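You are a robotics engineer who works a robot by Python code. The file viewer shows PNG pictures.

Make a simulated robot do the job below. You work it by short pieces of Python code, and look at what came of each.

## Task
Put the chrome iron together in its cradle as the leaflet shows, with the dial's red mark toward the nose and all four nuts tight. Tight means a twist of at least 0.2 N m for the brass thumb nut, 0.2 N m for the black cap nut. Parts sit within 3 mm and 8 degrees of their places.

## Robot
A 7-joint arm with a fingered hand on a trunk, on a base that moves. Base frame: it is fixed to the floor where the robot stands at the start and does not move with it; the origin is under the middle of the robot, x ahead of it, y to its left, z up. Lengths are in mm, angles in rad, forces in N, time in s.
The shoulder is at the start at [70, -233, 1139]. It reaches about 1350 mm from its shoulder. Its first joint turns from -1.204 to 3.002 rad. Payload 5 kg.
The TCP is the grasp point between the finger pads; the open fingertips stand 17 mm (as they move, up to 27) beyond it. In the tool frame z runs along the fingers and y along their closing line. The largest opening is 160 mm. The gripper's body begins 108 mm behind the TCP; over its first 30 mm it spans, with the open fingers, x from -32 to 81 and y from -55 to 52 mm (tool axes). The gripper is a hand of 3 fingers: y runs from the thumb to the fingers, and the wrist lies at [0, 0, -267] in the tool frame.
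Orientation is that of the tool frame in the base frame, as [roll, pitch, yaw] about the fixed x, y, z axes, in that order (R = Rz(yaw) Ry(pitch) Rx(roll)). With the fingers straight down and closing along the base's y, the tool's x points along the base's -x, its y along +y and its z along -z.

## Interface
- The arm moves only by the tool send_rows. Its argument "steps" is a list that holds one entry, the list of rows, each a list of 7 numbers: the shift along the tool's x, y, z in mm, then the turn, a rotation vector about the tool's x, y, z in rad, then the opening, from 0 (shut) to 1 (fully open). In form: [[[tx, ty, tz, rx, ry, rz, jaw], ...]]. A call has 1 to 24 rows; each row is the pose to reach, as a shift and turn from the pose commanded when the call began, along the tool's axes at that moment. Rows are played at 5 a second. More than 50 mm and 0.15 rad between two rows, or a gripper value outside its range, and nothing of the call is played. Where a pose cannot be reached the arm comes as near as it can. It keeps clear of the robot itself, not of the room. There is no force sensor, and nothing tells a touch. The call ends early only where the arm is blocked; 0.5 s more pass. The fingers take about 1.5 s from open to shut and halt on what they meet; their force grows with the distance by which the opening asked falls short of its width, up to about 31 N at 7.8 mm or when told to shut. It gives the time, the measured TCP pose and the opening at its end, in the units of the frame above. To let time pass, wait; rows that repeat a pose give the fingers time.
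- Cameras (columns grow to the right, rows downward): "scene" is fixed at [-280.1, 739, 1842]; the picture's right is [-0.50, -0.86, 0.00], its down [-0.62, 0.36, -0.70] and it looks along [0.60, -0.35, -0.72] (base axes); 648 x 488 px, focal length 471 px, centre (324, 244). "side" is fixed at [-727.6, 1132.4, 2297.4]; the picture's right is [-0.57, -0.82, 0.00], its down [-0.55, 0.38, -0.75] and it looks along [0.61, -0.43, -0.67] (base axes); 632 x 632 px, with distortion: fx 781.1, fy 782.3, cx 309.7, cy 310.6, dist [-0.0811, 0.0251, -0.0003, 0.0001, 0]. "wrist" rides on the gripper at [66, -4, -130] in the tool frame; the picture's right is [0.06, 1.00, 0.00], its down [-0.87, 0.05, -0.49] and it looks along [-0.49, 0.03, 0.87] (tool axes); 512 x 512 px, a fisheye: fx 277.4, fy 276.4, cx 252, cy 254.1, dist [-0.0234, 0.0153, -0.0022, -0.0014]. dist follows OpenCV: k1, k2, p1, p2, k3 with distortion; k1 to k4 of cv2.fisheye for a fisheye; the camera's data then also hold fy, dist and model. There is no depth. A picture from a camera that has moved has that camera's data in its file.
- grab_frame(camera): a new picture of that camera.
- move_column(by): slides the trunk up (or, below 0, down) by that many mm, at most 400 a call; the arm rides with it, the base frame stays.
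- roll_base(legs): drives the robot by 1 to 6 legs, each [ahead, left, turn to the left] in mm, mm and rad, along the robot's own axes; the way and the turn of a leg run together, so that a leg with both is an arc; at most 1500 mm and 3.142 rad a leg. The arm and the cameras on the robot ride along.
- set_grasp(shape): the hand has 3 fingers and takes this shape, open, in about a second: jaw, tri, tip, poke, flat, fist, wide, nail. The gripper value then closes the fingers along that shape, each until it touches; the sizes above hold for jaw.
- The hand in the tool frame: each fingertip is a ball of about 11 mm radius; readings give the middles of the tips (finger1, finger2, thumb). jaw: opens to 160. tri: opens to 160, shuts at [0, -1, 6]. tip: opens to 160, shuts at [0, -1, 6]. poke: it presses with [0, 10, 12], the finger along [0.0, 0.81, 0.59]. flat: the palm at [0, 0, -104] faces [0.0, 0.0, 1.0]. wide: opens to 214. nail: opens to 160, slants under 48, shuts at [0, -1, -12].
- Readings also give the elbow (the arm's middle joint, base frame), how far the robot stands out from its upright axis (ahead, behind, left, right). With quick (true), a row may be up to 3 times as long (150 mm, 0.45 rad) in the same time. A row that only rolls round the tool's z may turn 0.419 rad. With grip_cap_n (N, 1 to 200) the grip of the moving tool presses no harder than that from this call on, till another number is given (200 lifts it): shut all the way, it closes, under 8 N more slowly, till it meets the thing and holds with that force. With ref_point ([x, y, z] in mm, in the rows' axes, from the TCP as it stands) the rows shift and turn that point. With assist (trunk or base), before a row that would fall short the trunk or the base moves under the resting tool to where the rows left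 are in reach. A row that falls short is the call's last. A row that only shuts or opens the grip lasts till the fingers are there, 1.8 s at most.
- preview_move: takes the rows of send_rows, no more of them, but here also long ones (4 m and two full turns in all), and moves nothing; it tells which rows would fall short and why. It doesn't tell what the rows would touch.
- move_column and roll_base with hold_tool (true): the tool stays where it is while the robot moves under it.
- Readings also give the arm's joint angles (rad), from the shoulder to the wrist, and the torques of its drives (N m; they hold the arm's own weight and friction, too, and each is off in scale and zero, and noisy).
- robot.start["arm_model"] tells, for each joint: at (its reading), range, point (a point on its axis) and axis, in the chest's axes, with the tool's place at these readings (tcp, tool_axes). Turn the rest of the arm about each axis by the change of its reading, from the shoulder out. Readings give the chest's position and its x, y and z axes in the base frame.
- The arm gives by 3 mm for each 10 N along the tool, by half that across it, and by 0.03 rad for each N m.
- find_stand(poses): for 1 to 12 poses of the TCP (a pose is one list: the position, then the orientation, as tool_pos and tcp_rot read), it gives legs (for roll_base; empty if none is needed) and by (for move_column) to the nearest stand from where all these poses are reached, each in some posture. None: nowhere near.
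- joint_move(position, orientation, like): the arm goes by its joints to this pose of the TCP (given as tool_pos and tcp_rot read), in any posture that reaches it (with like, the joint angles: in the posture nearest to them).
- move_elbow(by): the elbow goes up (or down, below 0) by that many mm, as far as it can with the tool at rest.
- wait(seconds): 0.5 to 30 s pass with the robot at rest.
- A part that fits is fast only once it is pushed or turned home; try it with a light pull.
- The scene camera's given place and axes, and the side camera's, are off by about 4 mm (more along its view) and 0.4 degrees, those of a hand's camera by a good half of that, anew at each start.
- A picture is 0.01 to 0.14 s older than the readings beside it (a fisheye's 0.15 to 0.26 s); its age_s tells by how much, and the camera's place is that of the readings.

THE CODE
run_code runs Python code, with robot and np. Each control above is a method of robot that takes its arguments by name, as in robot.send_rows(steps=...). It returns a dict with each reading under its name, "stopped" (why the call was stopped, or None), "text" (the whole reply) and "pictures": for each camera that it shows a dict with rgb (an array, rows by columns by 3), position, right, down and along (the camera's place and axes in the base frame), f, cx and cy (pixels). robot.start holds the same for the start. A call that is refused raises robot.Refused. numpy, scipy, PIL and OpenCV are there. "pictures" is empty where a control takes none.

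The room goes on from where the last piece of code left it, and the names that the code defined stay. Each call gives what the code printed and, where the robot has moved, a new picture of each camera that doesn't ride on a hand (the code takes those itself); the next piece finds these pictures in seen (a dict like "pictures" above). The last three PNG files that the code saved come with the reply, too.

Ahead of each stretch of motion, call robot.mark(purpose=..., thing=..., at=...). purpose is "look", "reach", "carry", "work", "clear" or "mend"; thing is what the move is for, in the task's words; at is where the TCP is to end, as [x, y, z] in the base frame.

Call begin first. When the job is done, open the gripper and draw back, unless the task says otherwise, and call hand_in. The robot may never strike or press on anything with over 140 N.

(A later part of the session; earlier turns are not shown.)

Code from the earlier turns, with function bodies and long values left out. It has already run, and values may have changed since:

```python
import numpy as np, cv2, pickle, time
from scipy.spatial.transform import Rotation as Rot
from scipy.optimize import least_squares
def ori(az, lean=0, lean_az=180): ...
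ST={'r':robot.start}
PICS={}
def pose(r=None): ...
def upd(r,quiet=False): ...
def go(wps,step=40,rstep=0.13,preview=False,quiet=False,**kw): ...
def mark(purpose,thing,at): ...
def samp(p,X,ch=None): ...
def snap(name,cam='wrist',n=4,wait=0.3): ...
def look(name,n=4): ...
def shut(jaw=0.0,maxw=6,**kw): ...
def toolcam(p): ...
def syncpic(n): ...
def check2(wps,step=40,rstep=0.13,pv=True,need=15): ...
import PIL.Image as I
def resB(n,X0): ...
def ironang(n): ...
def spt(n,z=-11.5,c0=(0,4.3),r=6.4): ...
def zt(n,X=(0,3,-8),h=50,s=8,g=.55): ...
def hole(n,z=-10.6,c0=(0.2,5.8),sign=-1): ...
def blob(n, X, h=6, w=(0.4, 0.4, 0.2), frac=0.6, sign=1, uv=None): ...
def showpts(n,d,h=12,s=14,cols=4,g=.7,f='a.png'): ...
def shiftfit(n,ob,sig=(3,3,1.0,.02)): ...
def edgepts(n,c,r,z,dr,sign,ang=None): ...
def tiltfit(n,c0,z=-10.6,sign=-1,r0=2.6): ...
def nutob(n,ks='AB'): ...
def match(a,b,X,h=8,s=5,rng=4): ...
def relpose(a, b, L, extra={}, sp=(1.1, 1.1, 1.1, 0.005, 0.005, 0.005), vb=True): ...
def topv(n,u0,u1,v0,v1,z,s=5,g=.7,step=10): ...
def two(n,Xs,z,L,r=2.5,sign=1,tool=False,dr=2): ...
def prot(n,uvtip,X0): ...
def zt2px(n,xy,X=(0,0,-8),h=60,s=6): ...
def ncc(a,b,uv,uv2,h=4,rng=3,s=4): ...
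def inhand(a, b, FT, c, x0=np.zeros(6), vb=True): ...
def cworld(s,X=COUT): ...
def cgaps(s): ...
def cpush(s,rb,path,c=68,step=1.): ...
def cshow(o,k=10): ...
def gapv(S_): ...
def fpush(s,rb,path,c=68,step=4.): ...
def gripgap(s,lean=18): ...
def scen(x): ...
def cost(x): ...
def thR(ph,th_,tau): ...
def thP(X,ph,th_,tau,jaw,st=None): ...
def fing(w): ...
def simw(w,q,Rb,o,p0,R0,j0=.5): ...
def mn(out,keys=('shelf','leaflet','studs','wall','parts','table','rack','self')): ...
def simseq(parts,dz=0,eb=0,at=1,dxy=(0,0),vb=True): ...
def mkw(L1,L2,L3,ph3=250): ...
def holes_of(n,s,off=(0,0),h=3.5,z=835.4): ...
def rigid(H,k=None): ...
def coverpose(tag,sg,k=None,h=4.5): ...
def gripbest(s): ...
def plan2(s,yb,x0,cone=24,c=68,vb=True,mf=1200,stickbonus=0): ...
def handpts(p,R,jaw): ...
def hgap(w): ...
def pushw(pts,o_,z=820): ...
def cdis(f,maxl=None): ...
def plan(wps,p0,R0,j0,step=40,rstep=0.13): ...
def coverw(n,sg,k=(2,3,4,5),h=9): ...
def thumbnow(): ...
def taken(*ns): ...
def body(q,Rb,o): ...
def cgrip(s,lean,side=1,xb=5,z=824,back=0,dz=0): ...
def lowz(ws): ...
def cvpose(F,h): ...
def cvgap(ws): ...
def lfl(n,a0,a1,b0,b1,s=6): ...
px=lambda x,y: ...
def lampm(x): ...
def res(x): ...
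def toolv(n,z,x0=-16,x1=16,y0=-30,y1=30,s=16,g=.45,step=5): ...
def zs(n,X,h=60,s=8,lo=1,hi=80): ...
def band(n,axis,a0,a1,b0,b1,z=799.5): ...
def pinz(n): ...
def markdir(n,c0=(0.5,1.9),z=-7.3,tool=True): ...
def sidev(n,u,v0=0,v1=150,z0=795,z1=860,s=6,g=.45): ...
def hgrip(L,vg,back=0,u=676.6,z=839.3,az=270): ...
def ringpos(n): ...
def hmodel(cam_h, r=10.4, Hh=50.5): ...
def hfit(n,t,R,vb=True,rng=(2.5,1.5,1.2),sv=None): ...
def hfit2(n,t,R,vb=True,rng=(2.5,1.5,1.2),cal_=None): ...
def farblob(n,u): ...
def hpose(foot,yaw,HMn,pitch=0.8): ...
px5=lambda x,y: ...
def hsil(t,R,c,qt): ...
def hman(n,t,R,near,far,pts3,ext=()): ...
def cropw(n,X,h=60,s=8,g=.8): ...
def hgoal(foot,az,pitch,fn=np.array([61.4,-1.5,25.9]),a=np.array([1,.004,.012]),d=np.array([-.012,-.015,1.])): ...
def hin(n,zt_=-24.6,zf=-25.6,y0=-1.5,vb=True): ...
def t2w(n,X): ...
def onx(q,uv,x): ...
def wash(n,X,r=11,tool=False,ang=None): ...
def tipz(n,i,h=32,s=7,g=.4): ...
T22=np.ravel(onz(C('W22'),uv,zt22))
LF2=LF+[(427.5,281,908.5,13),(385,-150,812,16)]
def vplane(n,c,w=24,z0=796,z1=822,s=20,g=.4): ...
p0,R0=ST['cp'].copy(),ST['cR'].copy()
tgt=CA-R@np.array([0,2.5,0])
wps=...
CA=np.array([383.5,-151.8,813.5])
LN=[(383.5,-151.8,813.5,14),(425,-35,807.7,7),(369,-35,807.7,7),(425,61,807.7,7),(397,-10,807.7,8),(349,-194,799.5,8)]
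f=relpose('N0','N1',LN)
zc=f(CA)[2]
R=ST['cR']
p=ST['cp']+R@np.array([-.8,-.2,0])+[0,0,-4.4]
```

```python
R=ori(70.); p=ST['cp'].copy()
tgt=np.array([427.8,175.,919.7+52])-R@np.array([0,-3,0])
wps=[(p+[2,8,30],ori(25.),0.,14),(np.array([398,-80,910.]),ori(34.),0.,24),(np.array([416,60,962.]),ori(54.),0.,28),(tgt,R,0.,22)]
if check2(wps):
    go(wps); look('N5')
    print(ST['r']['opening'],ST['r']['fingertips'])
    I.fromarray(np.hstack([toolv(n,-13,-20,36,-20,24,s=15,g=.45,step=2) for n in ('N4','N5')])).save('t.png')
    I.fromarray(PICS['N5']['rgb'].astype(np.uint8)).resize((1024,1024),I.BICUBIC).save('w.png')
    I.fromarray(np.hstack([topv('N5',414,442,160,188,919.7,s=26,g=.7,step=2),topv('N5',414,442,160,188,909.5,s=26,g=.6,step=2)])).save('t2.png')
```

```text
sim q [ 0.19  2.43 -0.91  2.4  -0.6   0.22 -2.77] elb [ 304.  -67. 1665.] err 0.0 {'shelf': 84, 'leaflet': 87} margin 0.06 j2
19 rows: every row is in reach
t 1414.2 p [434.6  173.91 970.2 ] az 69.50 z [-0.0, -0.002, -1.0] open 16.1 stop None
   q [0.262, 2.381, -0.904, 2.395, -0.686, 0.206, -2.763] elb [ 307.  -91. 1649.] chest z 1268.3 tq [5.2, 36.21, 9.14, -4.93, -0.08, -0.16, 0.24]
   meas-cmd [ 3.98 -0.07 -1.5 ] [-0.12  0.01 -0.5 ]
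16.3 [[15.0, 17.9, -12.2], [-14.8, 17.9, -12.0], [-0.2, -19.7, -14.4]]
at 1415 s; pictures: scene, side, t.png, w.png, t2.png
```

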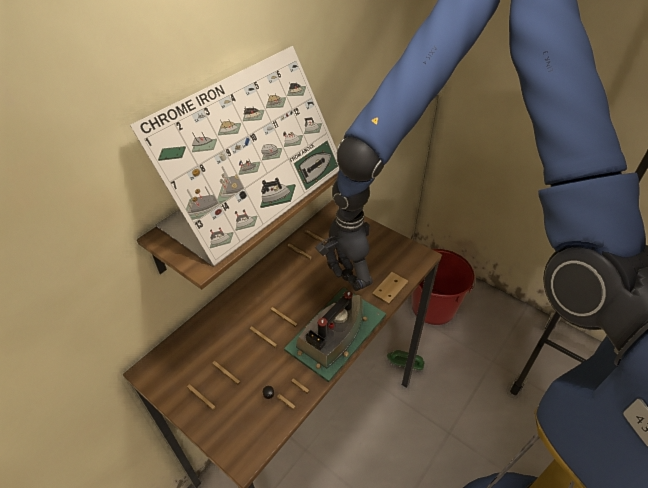

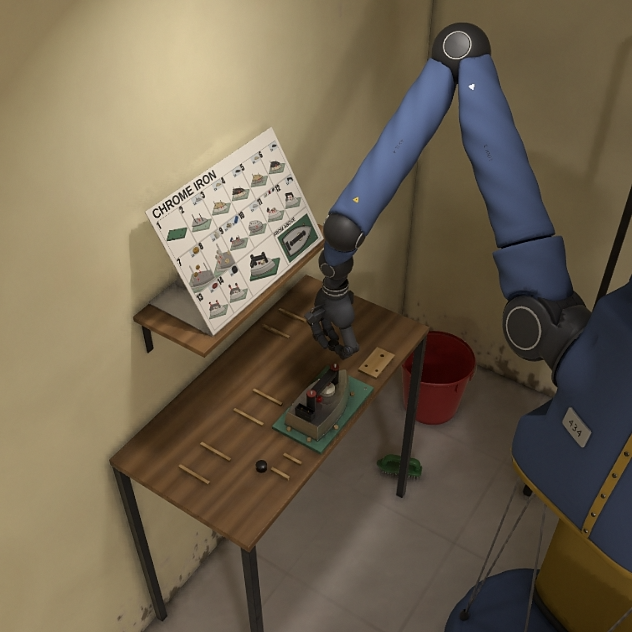

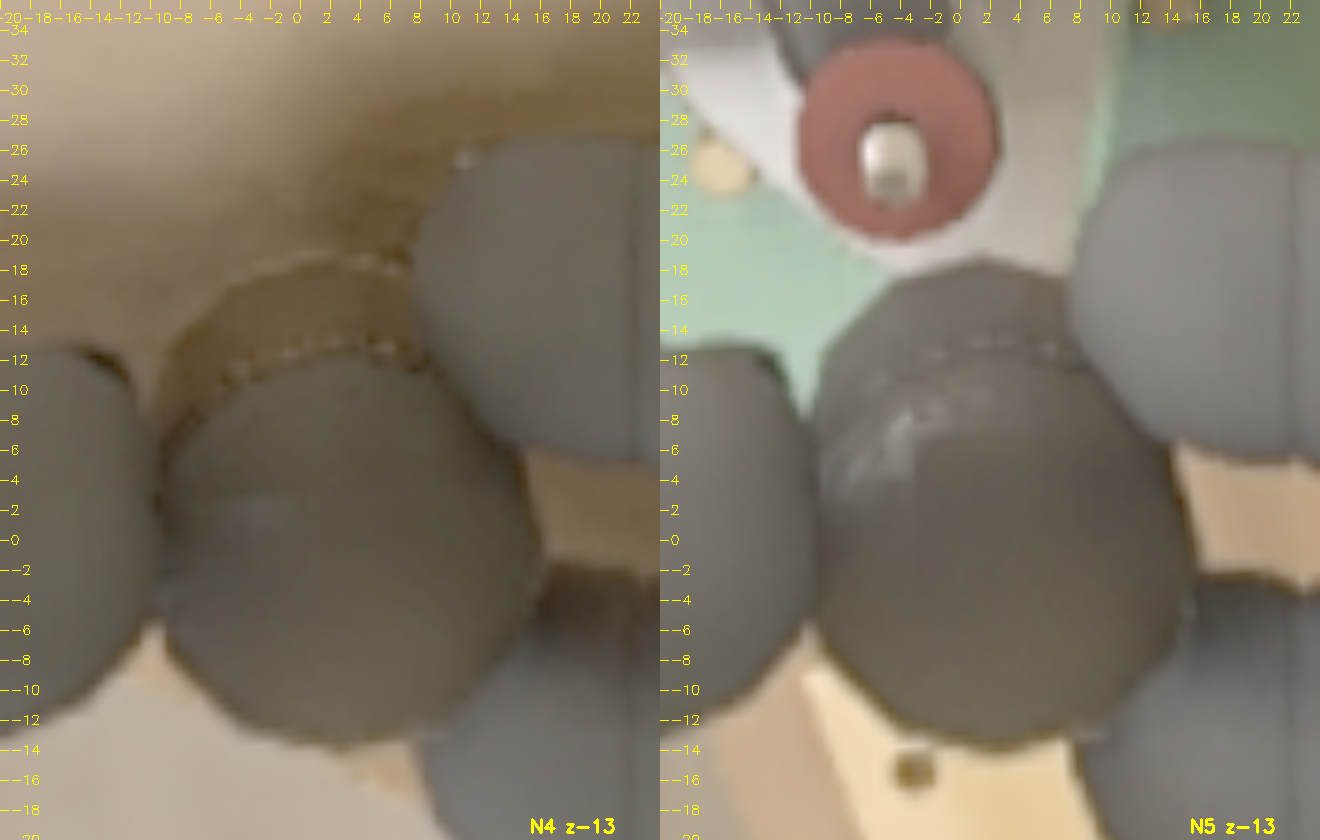

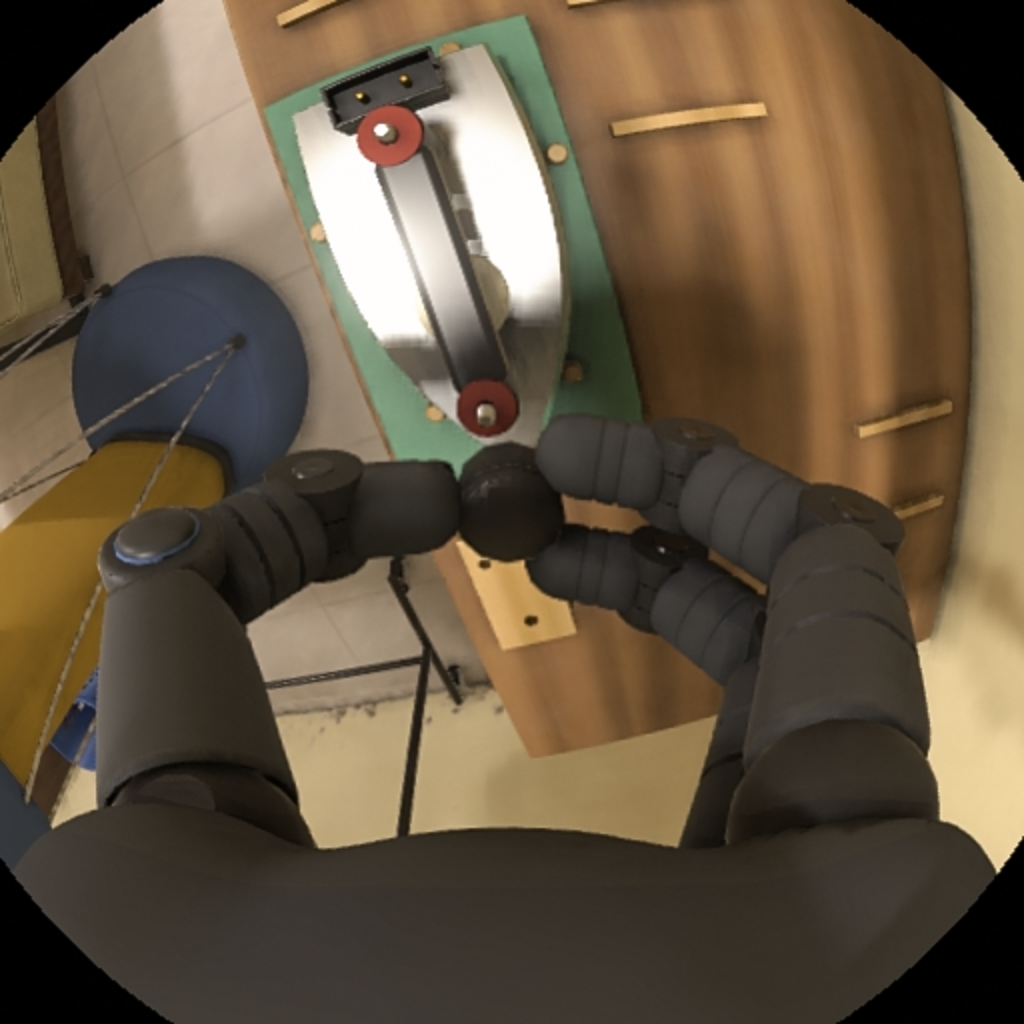

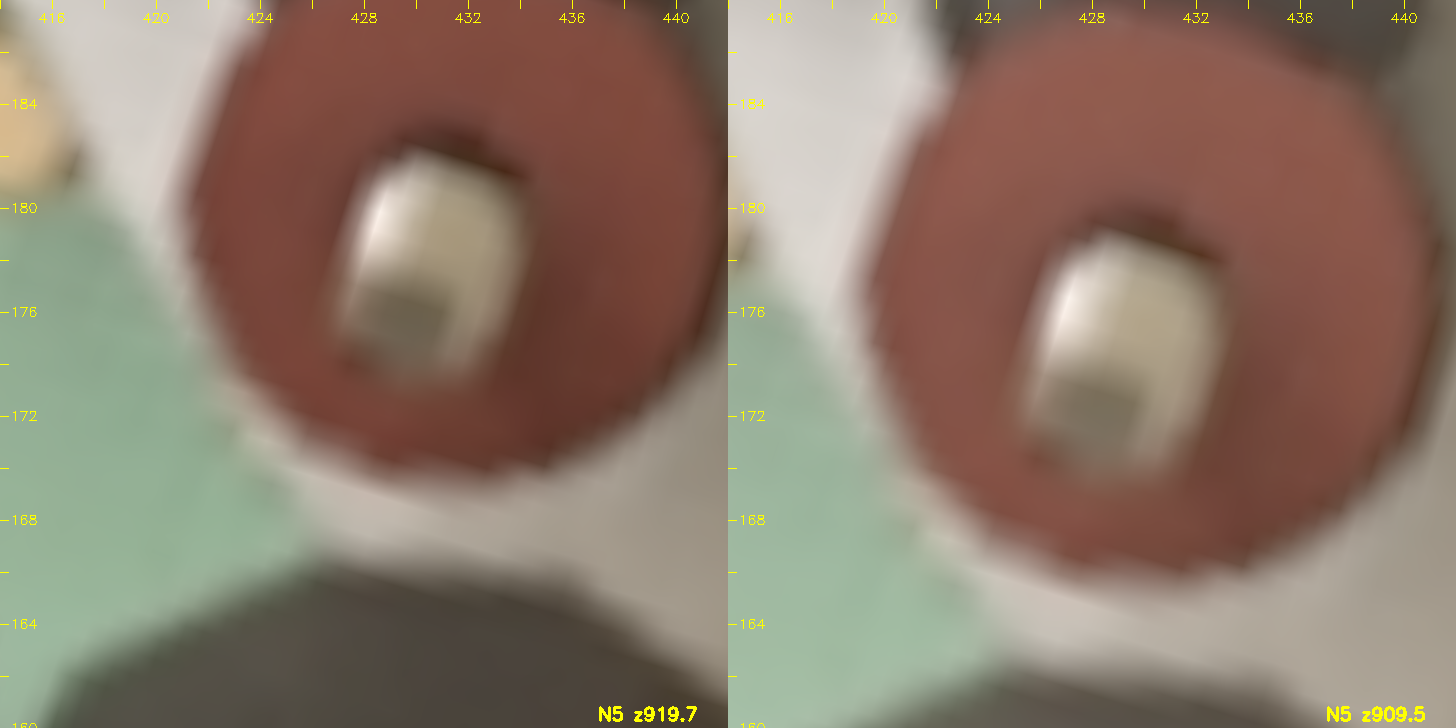

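```python
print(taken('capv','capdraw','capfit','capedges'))
from scipy.spatial import ConvexHull
from scipy.ndimage import map_coordinates
CR,CH=13.2,14.0
def capv(x):
    # x: top centre xyz, tilt dx,dy per mm, phase
    d=np.array([x[3],x[4],1.]); d/=np.linalg.norm(d); e1=np.array([1.,0,0]); e1-=d*(e1@d); e1/=np.linalg.norm(e1); e2=np.cross(d,e1)
    a=np.radians(x[5]+30*np.arange(12)); T=np.array(x[:3])+CR*(np.outer(np.cos(a),e1)+np.outer(np.sin(a),e2)); return T,T+CH*d
def flat(q,X,z):
    o=np.array(q['position']); X=np.atleast_2d(X); return (o+(X-o)*((z-o[2])/(X[:,2]-o[2]))[:,None])[:,:2]
def caphull(q,x,z=-13):
    T,B=capv(x); Pp=np.vstack([flat(q,T,z),flat(q,B,z)]); h=ConvexHull(Pp); return Pp[h.vertices],h.equations
def capfit(n,x0,zs=.5,minc=10,vb=True,tilts=.08):
    q=toolcam(PICS[n]); x=np.array(x0,float); tips=np.array(PICS[n]['tips']); z=-13
    for it,dr in enumerate((1.6,1.,.7,.6)):
        Hh,_=caphull(q,x); pts=[]
        for i in range(len(Hh)):
            a,b=Hh[i],Hh[(i+1)%len(Hh)]; L=np.linalg.norm(b-a); t=(b-a)/L; nn=np.array([t[1],-t[0]])
            for s in np.arange(.6,L-.5,.7):
                c=a+t*s; occ=False
                for k,tp_ in enumerate(tips):
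                    cc=flat(q,tp_,z)[0]; rr=(14.2 if k==2 else 12.2); sg=-1 if k==2 else 1
                    dd=c-cc; dd[1]=0 if dd[1]*sg>0 else dd[1]
                    if k==2: dd[1]*=14.2/12
                    if np.linalg.norm(dd)<rr: occ=True
                if occ: continue
                ss=np.arange(-dr-.5,dr+.5,.05); Pq=c+np.outer(ss,nn); o=samp(q,np.column_stack([Pq,np.full(len(ss),z)])[None])[0].astype(float)
                g=np.linalg.norm(o[20:]-o[:-20],axis=1); k=np.argmax(g)
                if g[k]>minc and 0<k<len(g)-1: pts.append(Pq[k+10])
        pts=np.array(pts)
        def res(x):
            _,E=caphull(q,x); return np.concatenate([(pts@E[:,:2].T+E[:,2]).max(1)/.15,[(x[2]-x0[2])/zs*3,x[3]/tilts,x[4]/tilts]])
        best=min((least_squares(res,np.r_[x[:5],x[5]+dp],loss='soft_l1',x_scale=[1,1,1,.05,.05,5]) for dp in ((0,10,20) if it<2 else (0,))),key=lambda s:s.cost); x=best.x
    T,B=capv(x)
    if vb: print(n,'top',x[:3].round(2),'bot',B.mean(0).round(2),'tilt',np.degrees(x[3:5]).round(1),'ph',round(x[5]%30,1),'n',len(pts),'rms',round(float(np.sqrt(np.mean((best.fun[:-3]*.15)**2))),2))
    im=toolv(n,z,-20,26,-20,24,s=16,g=.45,step=4); px=lambda c:(int((c[1]+20)*16),int((26-c[0])*16))
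    for c in pts: cv2.circle(im,px(c),2,(255,0,0),-1)
    for c in np.vstack([flat(q,T,z),flat(q,B,z)]): cv2.circle(im,px(c),3,(0,255,0),1)
    return x,im
x1,i1=capfit('N1',[-.8,2.2,-8.7,0,0,0],minc=8); x5,i5=capfit('N5',[-.4,2.6,-13.7,0,0,0])
I.fromarray(np.hstack([i1,i5])).save('t.png')
f=relpose('W22','N5',LF2); print(t2w('N5',f(T22)))
```

```text
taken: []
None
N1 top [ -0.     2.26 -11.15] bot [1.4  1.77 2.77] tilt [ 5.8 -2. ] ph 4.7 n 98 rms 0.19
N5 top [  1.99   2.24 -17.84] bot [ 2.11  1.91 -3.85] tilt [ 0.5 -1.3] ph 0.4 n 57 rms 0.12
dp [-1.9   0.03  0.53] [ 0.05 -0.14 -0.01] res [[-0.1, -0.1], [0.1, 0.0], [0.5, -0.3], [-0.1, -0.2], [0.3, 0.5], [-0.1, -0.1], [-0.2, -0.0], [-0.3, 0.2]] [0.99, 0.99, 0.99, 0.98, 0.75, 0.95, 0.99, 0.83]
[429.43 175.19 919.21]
at 1415 s; pictures: t.png
```

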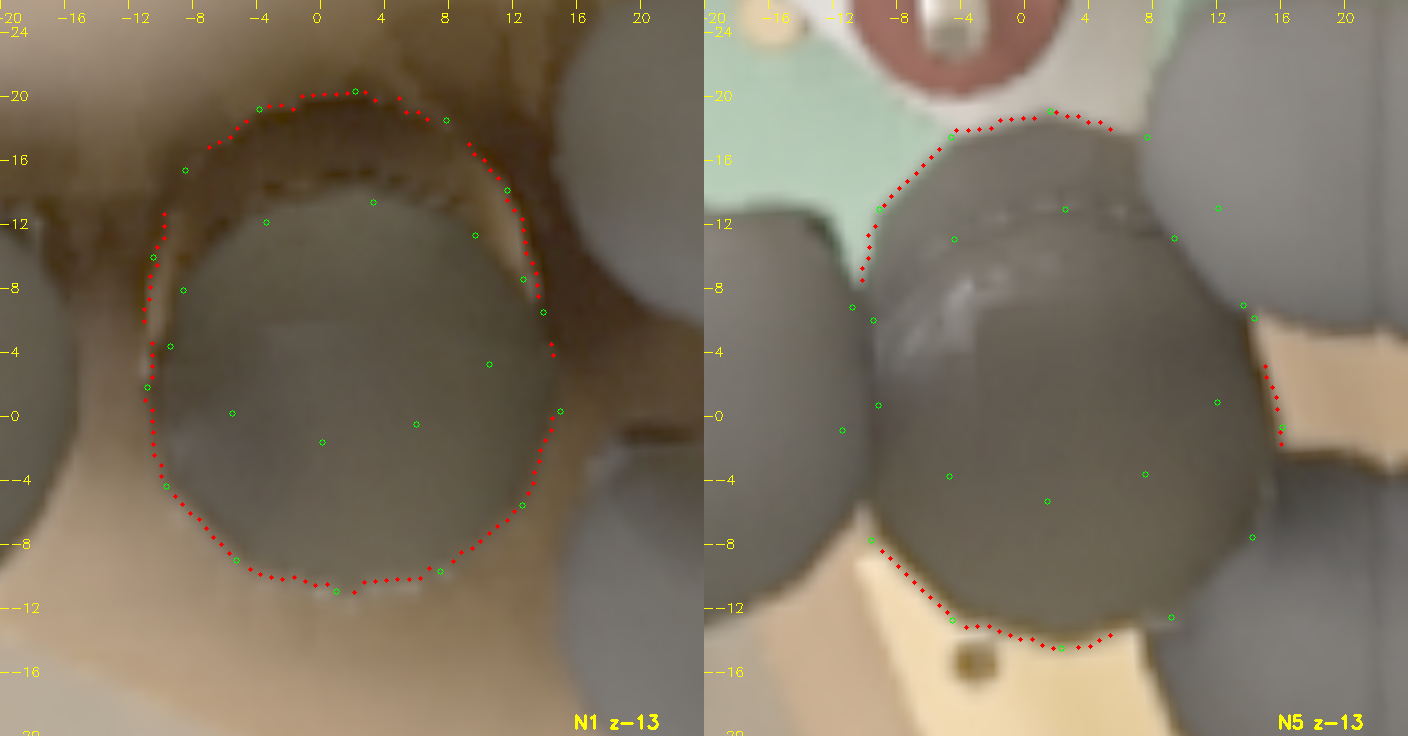

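```python
def capv(x):
    d=np.array([x[3],x[4],1.]); d/=np.linalg.norm(d); e1=np.array([1.,0,0]); e1-=d*(e1@d); e1/=np.linalg.norm(e1); e2=np.cross(d,e1)
    a=np.radians(x[5]+30*np.arange(12)); T=np.array(x[:3])+x[6]*(np.outer(np.cos(a),e1)+np.outer(np.sin(a),e2)); return T,T+x[7]*d
def capfit(n,x0,fr=(0,1,3,4,5,6),minc=10,vb=True,drs=(1.6,1.,.7,.6)):
    q=toolcam(PICS[n]); x=np.array(x0,float); tips=np.array(PICS[n]['tips']); z=-13; fr=list(fr)
    for it,dr in enumerate(drs):
        Hh,_=caphull(q,x); pts=[]
        for i in range(len(Hh)):
            a,b=Hh[i],Hh[(i+1)%len(Hh)]; L=np.linalg.norm(b-a); t=(b-a)/L; nn=np.array([t[1],-t[0]])
            for s in np.arange(.4,L-.3,.6):
                c=a+t*s; occ=False
                for k,tp_ in enumerate(tips):
                    cc=flat(q,tp_,z)[0]; rr=(14.2 if k==2 else 12.2); sg=-1 if k==2 else 1
                    dd=c-cc; dd[1]=0 if dd[1]*sg>0 else dd[1]
                    if k==2: dd[1]*=14.2/12
                    if np.linalg.norm(dd)<rr: occ=True
                if occ: continue
                ss=np.arange(-dr-.5,dr+.5,.05); Pq=c+np.outer(ss,nn); o=samp(q,np.column_stack([Pq,np.full(len(ss),z)])[None])[0].astype(float); o=255*(np.clip(o,0,255)/255)**.5
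                g=np.linalg.norm(o[20:]-o[:-20],axis=1); k=np.argmax(g)
                if g[k]>minc and 0<k<len(g)-1: pts.append(Pq[k+10])
        pts=np.array(pts)
        def full(y): xx=x.copy(); xx[fr]=y; return xx
        def res(y):
            xx=full(y); _,E=caphull(q,xx); return np.concatenate([(pts@E[:,:2].T+E[:,2]).max(1)/.15,[xx[3]/.1,xx[4]/.1]])
        def st(dp): xx=x.copy(); xx[5]+=dp; return xx[fr]
        best=min((least_squares(res,st(dp),loss='soft_l1',x_scale=np.array([1,1,1,.05,.05,5,1,1])[fr]) for dp in ((0,10,20) if it<2 else (0,))),key=lambda s:s.cost); x=full(best.x)
    T,B=capv(x)
    if vb: print(n,'top',x[:3].round(2),'bot',B.mean(0).round(2),'tilt',np.degrees(x[3:5]).round(1),'ph',round(x[5]%30,1),'R,H',x[6:].round(2),'n',len(pts),'rms',round(float(np.sqrt(np.mean((best.fun[:-2]*.15)**2))),2))
    im=toolv(n,z,-20,26,-20,24,s=16,g=.45,step=4); px=lambda c:(int((c[1]+20)*16),int((26-c[0])*16))
    for c in pts: cv2.circle(im,px(c),2,(255,0,0),-1)
    for c in np.vstack([flat(q,T,z),flat(q,B,z)]): cv2.circle(im,px(c),3,(0,255,0),1)
    return x,im
for n,X in (('z22',None),('W18',None),('W19',None),('W1',None)):
    c=PICS[n]['tR'].T@(np.array([451,458,813.5])-PICS[n]['tp']); 
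    try: capfit(n,[*c,0,0,0,13.3,14],fr=(0,1,5,6,7),drs=(2.5,1.5,1,.7))
    except Exception as e: print(n,e)
x1,i1=capfit('N1',[-.8,2.2,-8.7,0,0,0,13.3,14],fr=(0,1,5,6,7),minc=8)
for n in ('N4','N5'): x5,i5=capfit(n,[-.4,2.6,-13.7,0,0,0,13.3,14.5])
I.fromarray(np.hstack([i1,i5])).save('t.png')
```

```text
z22 top [ 36.57 -59.19 -13.52] bot [ 36.57 -59.19   0.86] tilt [0. 0.] ph 8.0 R,H [13.27 14.39] n 146 rms 0.15
W18 top [ 44.98  41.65 -12.16] bot [ 44.98  41.65 -12.16] tilt [0. 0.] ph 18.0 R,H [13.13  0.  ] n 124 rms 0.23
W19 top [ 44.8   17.8  -14.76] bot [ 44.8   17.8  -14.76] tilt [0. 0.] ph 19.2 R,H [13.43 -0.  ] n 126 rms 0.21
W1 top [ 46.01  -6.23 -10.75] bot [46.01 -6.23  3.64] tilt [0. 0.] ph 19.7 R,H [13.48 14.39] n 125 rms 0.22
N1 top [-0.33  2.07 -8.7 ] bot [-0.33  2.07  4.61] tilt [0. 0.] ph 2.2 R,H [13.63 13.31] n 139 rms 0.18
N4 top [ -0.32   2.91 -13.7 ] bot [-0.38  1.99  0.77] tilt [-0.2 -3.6] ph 29.8 R,H [13.44 14.5 ] n 67 rms 0.14
N5 top [ -0.28   2.42 -13.7 ] bot [-0.33  2.12  0.8 ] tilt [-0.2 -1.2] ph 29.8 R,H [13.63 14.5 ] n 69 rms 0.13
at 1415 s; pictures: t.png
```

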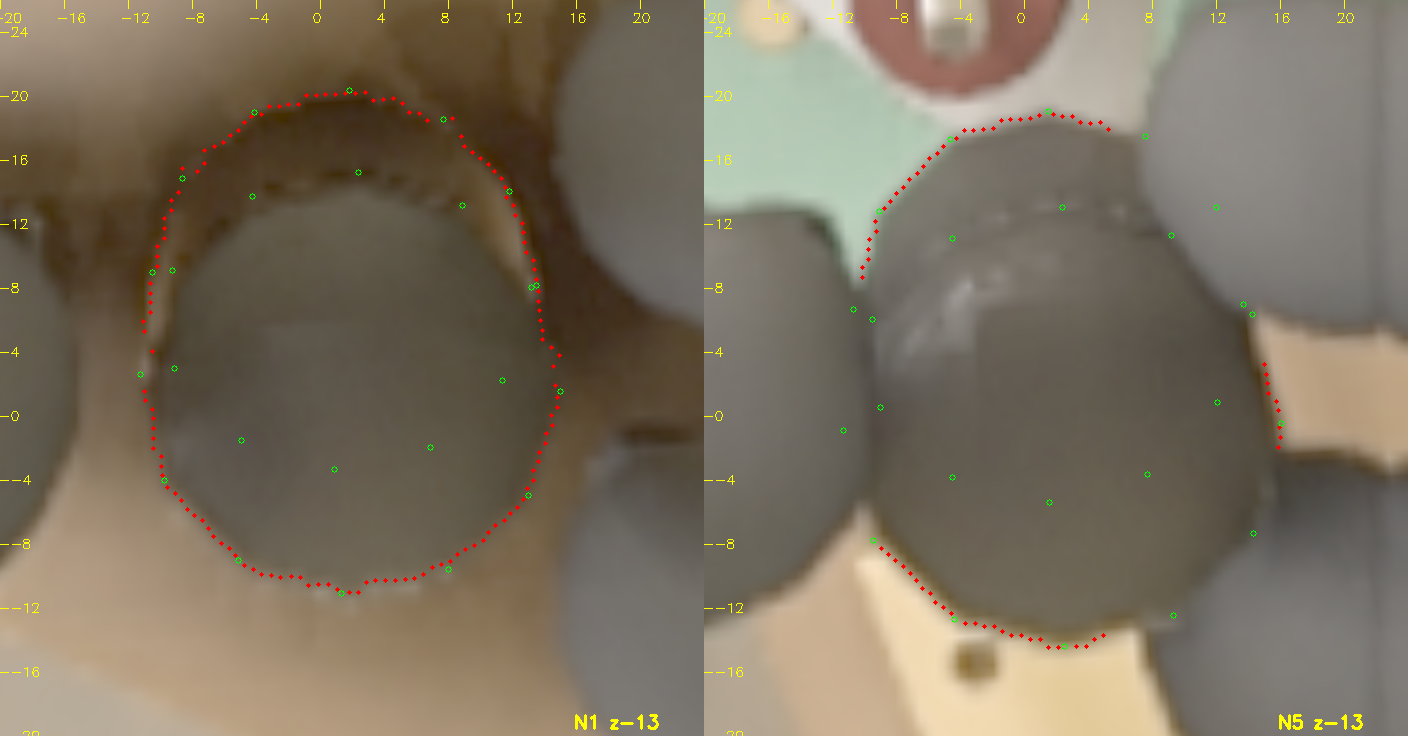

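```python
syncpic('N5'); R=ori(70.)
T5=np.array([429.55,175.4,919.2]); cb=np.array([-.3,2.15,.8])
p=T5+[0,0,3.5]-R@cb
go([(p+[0,0,12],R,0.,16),(p,R,0.,6)]); look('N6')
print(ST['r']['opening'],ST['r']['fingertips'])
LF3=[(524,353,805,7),(614,353,805,8),(524,273,805,7),(614,273,805,8),(499,348,810,6),(357,348,810,6),(490,267,815,6),(365,267,815,6),(465.3,152,814.4,7),(388.9,151.6,815,7),(429,281.5,909,13),(425,-35,807.7,7),(397,-10,807.7,8),(349,-194,799.5,8),(676,61,805,8),(676,-20,805,8)]
f=relpose('N5','N6',LF3); print(f(T5))
x6,i6=capfit('N6',x5); I.fromarray(i6).save('t.png')
```

```text
t 1416.1 p [424.57 175.97 923.2 ] az 69.96 z [-0.004, -0.005, -1.0] open 16.3 stop None
   q [0.229, 2.297, -0.929, 2.402, -0.675, 0.103, -2.763] elb [ 346.  -87. 1614.] chest z 1268.3 tq [6.13, 37.56, 9.34, -3.42, -0.04, -0.14, 0.21]
   meas-cmd [-3.06 -0.44 -0.3 ] [-0.27  0.26 -0.04]
16.3 [[15.0, 17.9, -12.2], [-14.8, 17.9, -12.0], [-0.2, -19.7, -14.4]]
dp [1.46 0.19 0.  ] [ 0.03 -0.03  0.06] res [[-5.3, -2.3], [0.5, 0.1], [0.4, 0.2], [-0.4, 0.0], [-0.4, 0.7], [0.8, -0.2], [0.1, -0.2], [0.1, 0.0], [0.2, -0.1], [-0.3, -0.0], [-0.2, 0.2]] [0.85, 0.92, 0.99, 0.99, 0.91, 0.97, 0.83, 0.99, 0.99, 0.97, 0.99]
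[0.3  3.67 4.2 ]
N6 top [ -0.59   2.6  -13.7 ] bot [-0.33  1.87  0.78] tilt [ 1.  -2.9] ph 0.6 R,H [13.51 14.5 ] n 68 rms 0.14
at 1417 s; pictures: scene, side, t.png
```

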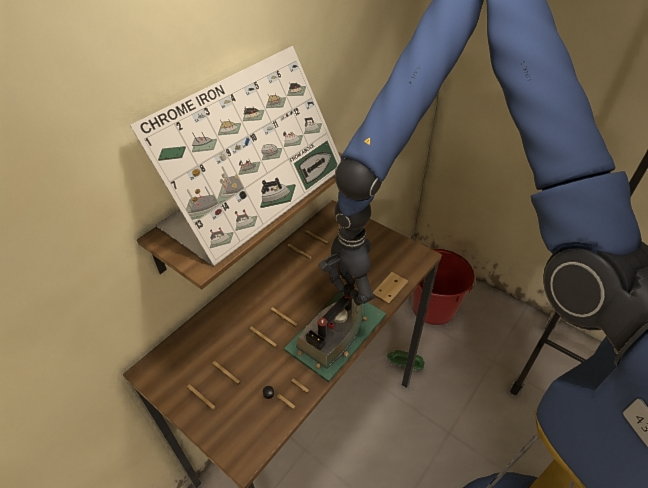

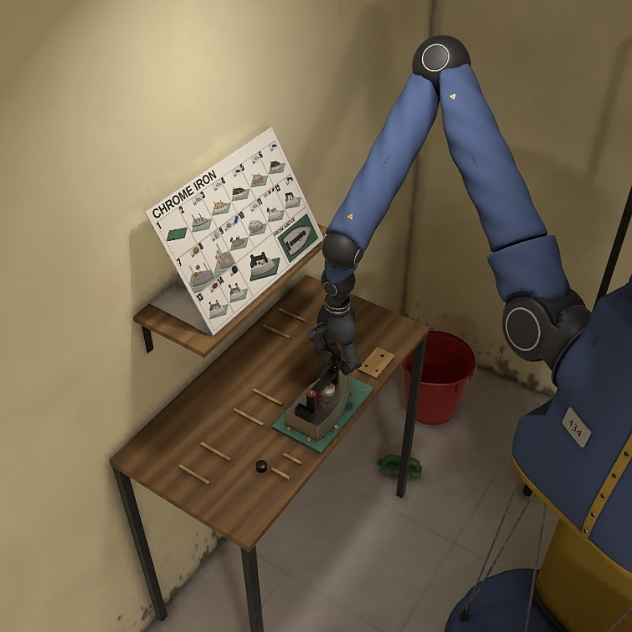

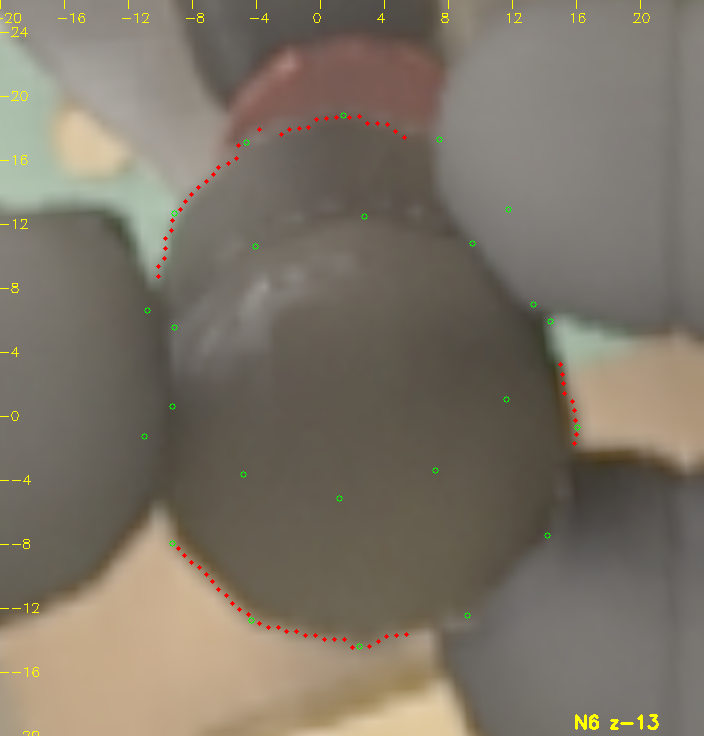

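```python
R=ST['cR']; p=ST['cp']+R@np.array([.6,1.65,0])+[0,0,-2]
go([(p,R,0.,3)]); snap('N7',wait=.3)
f=relpose('N5','N7',LF3); print(f(T5),ST['r']['fingertips'])
```

```text
t 1417.2 p [428.04 176.35 920.7 ] az 69.96 z [-0.004, -0.005, -1.0] open 16.3 stop None
   q [0.225, 2.292, -0.929, 2.395, -0.677, 0.103, -2.765] elb [ 348.  -88. 1612.] chest z 1268.3 tq [6.88, 38.42, 9.23, -3.14, 0.01, -0.16, 0.19]
   meas-cmd [-1.35 -0.07 -0.8 ] [-0.27  0.26 -0.04]
dp [-0.74  0.01  2.42] [ 0.07 -0.11  0.  ] res [[0.3, 0.0], [0.3, -0.1], [-0.4, 0.1], [-0.4, 0.3], [1.0, -0.4], [-1.5, 0.2], [-0.1, -0.4], [0.3, -0.0], [0.3, 0.2], [0.2, -0.3], [-0.7, 0.4]] [0.92, 0.99, 0.99, 0.93, 0.96, 0.68, 0.84, 0.99, 0.99, 0.98, 0.98]
[-0.11  2.45  3.92] [[15.0, 17.9, -12.2], [-14.8, 17.9, -12.0], [-0.2, -19.7, -14.4]]
at 1417 s; pictures: scene, side
```

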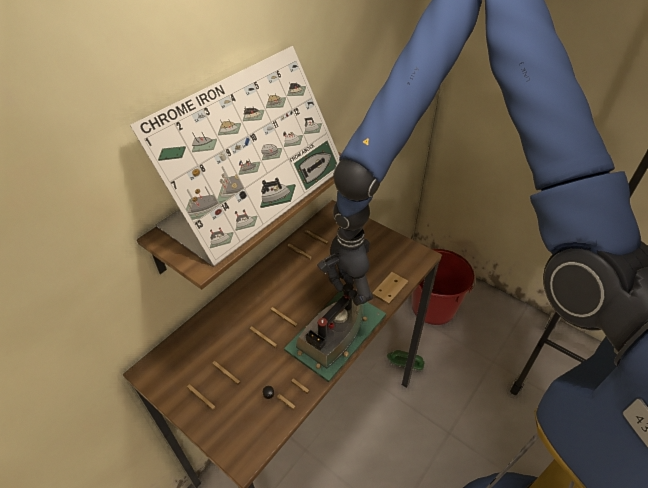

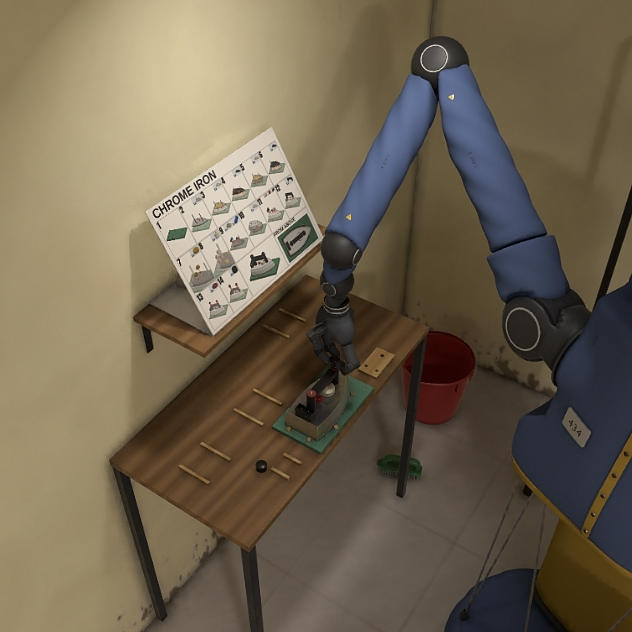

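```python
f6=relpose('N5','N6',LF3,vb=False); T6=t2w('N6',f6(T5))
f=relpose('N6','N7',LF3); t7=f(T6); print(t7)
R=ST['cR']; p=ST['cp']+R@np.array([.1,.35,0])+[0,0,-6]
go([(p,R,0.,2.)]); snap('N8',wait=.3)
f=relpose('N6','N8',LF3); print(f(T6),ST['r']['fingertips'])
x8,i8=capfit('N8',x5); I.fromarray(i8).save('t.png')
```

```text
dp [-2.14 -0.01  2.37] [-0.02 -0.01 -0.06] res [[-0.2, 1.9], [0.1, 1.5], [-0.1, -0.1], [0.1, -0.3], [0.1, -1.6], [-0.1, 0.0], [0.0, -0.3], [0.2, -0.2], [0.3, -0.2], [-0.2, 0.6], [-0.4, -0.1], [0.2, -0.1], [0.2, 0.2], [0.5, -0.4], [-0.4, 0.3], [-0.7, 0.4]] [0.96, 0.99, 0.98, 0.99, 1.0, 1.0, 0.98, 0.99, 0.82, 0.89, 0.98, 0.99, 0.98, 0.99, 0.99, 0.99]
[-0.28  2.45  3.88]
t 1418.2 p [428.7  175.01 914.7 ] az 69.96 z [-0.003, -0.005, -1.0] open 16.1 stop None
   q [0.22, 2.279, -0.932, 2.393, -0.675, 0.091, -2.765] elb [ 351.  -85. 1608.] chest z 1268.3 tq [6.18, 37.58, 9.14, -3.99, 0.3, -0.26, 0.25]
   meas-cmd [-1.05 -1.38 -0.8 ] [-0.31  0.15 -0.04]
dp [-1.28  1.58  1.37] [-0.06 -0.   -0.  ] res [[3.7, 3.4], [-0.2, -0.5], [0.1, -0.2], [0.1, -0.1], [-0.6, 2.9], [-0.6, -0.2], [0.1, -0.2], [0.9, -0.6], [-0.4, 0.2], [0.5, 3.6], [-0.4, -0.3], [0.2, -0.2], [0.1, 0.1], [0.1, -0.2], [-0.1, -0.0], [-1.6, 0.6]] [0.86, 0.99, 0.99, 0.99, 1.0, 0.99, 0.98, 0.98, 0.75, 0.6, 0.96, 0.99, 0.99, 0.98, 0.98, 0.99]
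[-1.1   1.1  -3.12] [[14.8, 17.2, -11.6], [-14.5, 17.4, -12.2], [-0.2, -19.7, -14.4]]
N8 top [  1.15   0.88 -13.7 ] bot [-0.37  3.11  0.55] tilt [-6.1  9. ] ph 14.7 R,H [14.79 14.5 ] n 55 rms 0.25
at 1418 s; pictures: scene, side, t.png
```

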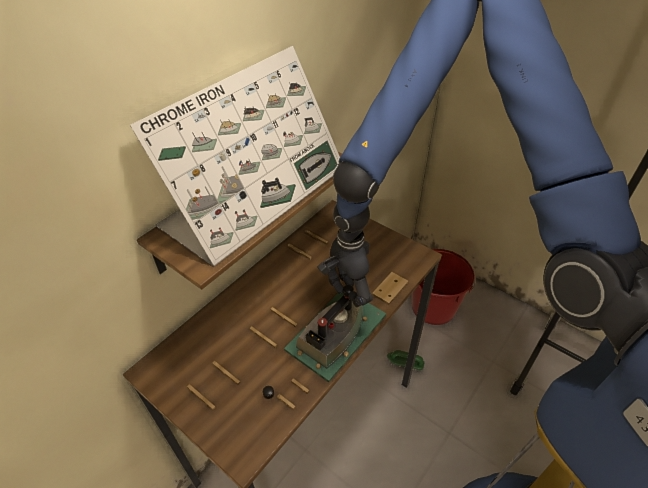

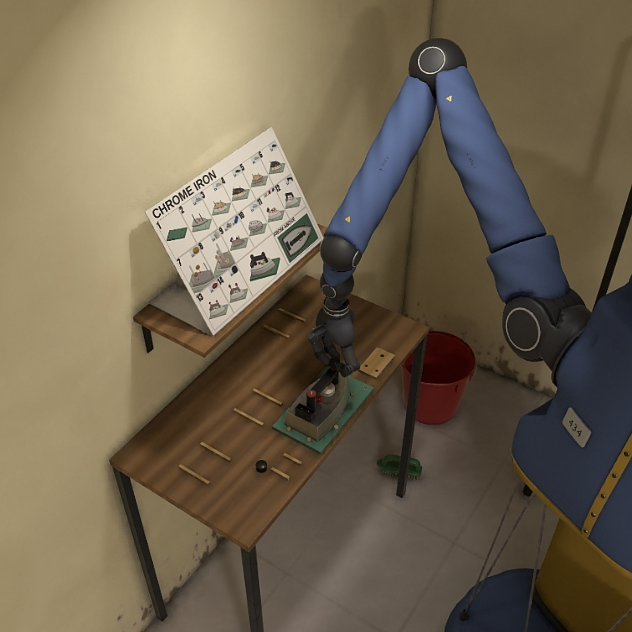

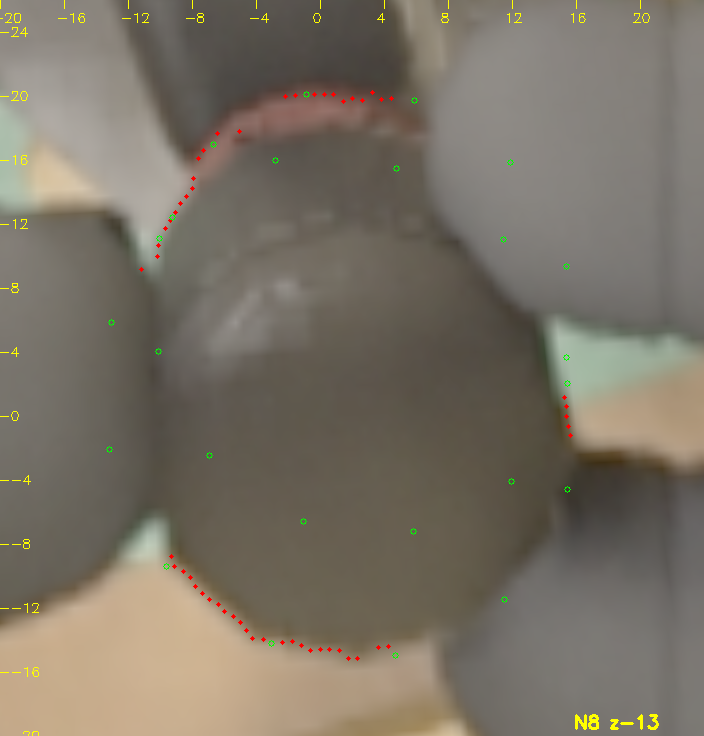

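```python
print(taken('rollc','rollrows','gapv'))
def rollrows(deg,dz,jaw,dstep,shift=(0,0),jaw0=None):
    n=int(np.ceil(abs(deg)/dstep)); return [[shift[0]*k/n,shift[1]*k/n,dz*k/n,0,0,np.radians(deg)*k/n,jaw] for k in range(1,n+1)]
def rollc(deg,c,dz=0.,jaw=None,dstep=20,shift=(0,0),pv=False,**kw):
    jaw=ST['jaw'] if jaw is None else jaw; rows=rollrows(deg,dz,jaw,dstep,shift); c=np.array([c[0],c[1],0.])
    if pv: print(robot.preview_move(steps=[rows],ref_point=c.tolist())['text'][:400]); return
    r=robot.send_rows(steps=[rows],ref_point=c.tolist(),**kw); upd(r,True)
    R0=ST['cR']; X=ST['cp']+R0@(c+np.array([shift[0],shift[1],dz])); R1=R0@Rot.from_rotvec([0,0,np.radians(deg)]).as_matrix()
    ST['cp'],ST['cR'],ST['jaw']=X-R1@c,R1,jaw
    print('t',r['clock'],'stop',r['stopped'],'open',r['opening'],'j7',r['joint angles'][6],'tq',r['joint torques'],'meas-cmd',(pose()[0]-ST['cp']).round(1))
try: rollc(318,(-.6,1.6),dz=1.5,pv=True)
except Exception as e: print(e)
print(ST['jaw'])
```

```text
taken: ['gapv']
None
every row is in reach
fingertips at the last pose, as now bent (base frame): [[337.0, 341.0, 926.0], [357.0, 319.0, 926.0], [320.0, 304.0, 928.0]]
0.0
at 1418 s; pictures: scene, side
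```

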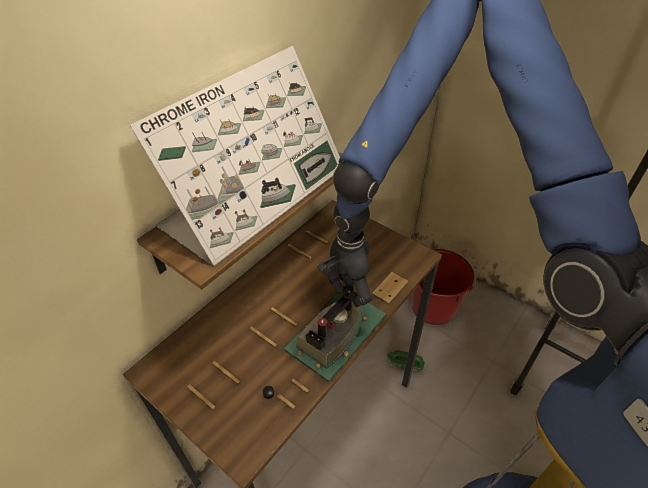

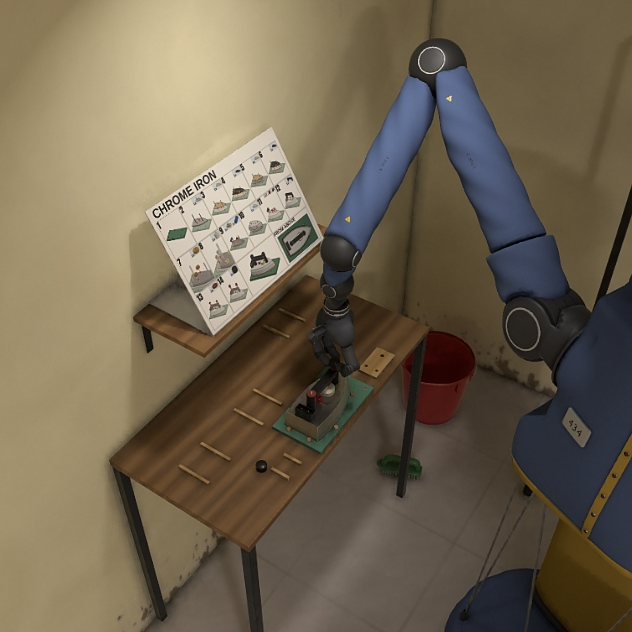

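```python
mark('work','black cap nut',ST['cp'])
rollc(140,(-.6,1.6),dz=.8,shift=(-.3,-.3),grip_cap_n=10); snap('N9',wait=0)
print(ST['r']['fingertips'],ST['r']['joint angles'])
I.fromarray(np.hstack([toolv(n,-13,-20,26,-20,24,s=16,g=.45,step=4) for n in ('N8','N9')])).save('t.png')
I.fromarray(PICS['N9']['rgb'].astype(np.uint8)).resize((1024,1024),I.BICUBIC).save('w.png')
```

```text
t 1420.1 stop None open 15.4 j7 -0.335 tq [3.97, 38.2, 9.54, -3.16, -0.86, 0.06, 0.16] meas-cmd [-2.9  0.4 -0.6]
[[15.1, 15.7, -12.2], [-14.5, 17.4, -12.2], [-0.2, -19.7, -14.4]] [0.311, 2.239, -0.949, 2.388, -0.763, 0.089, -0.335]
at 1421 s; pictures: scene, side, t.png, w.png
```

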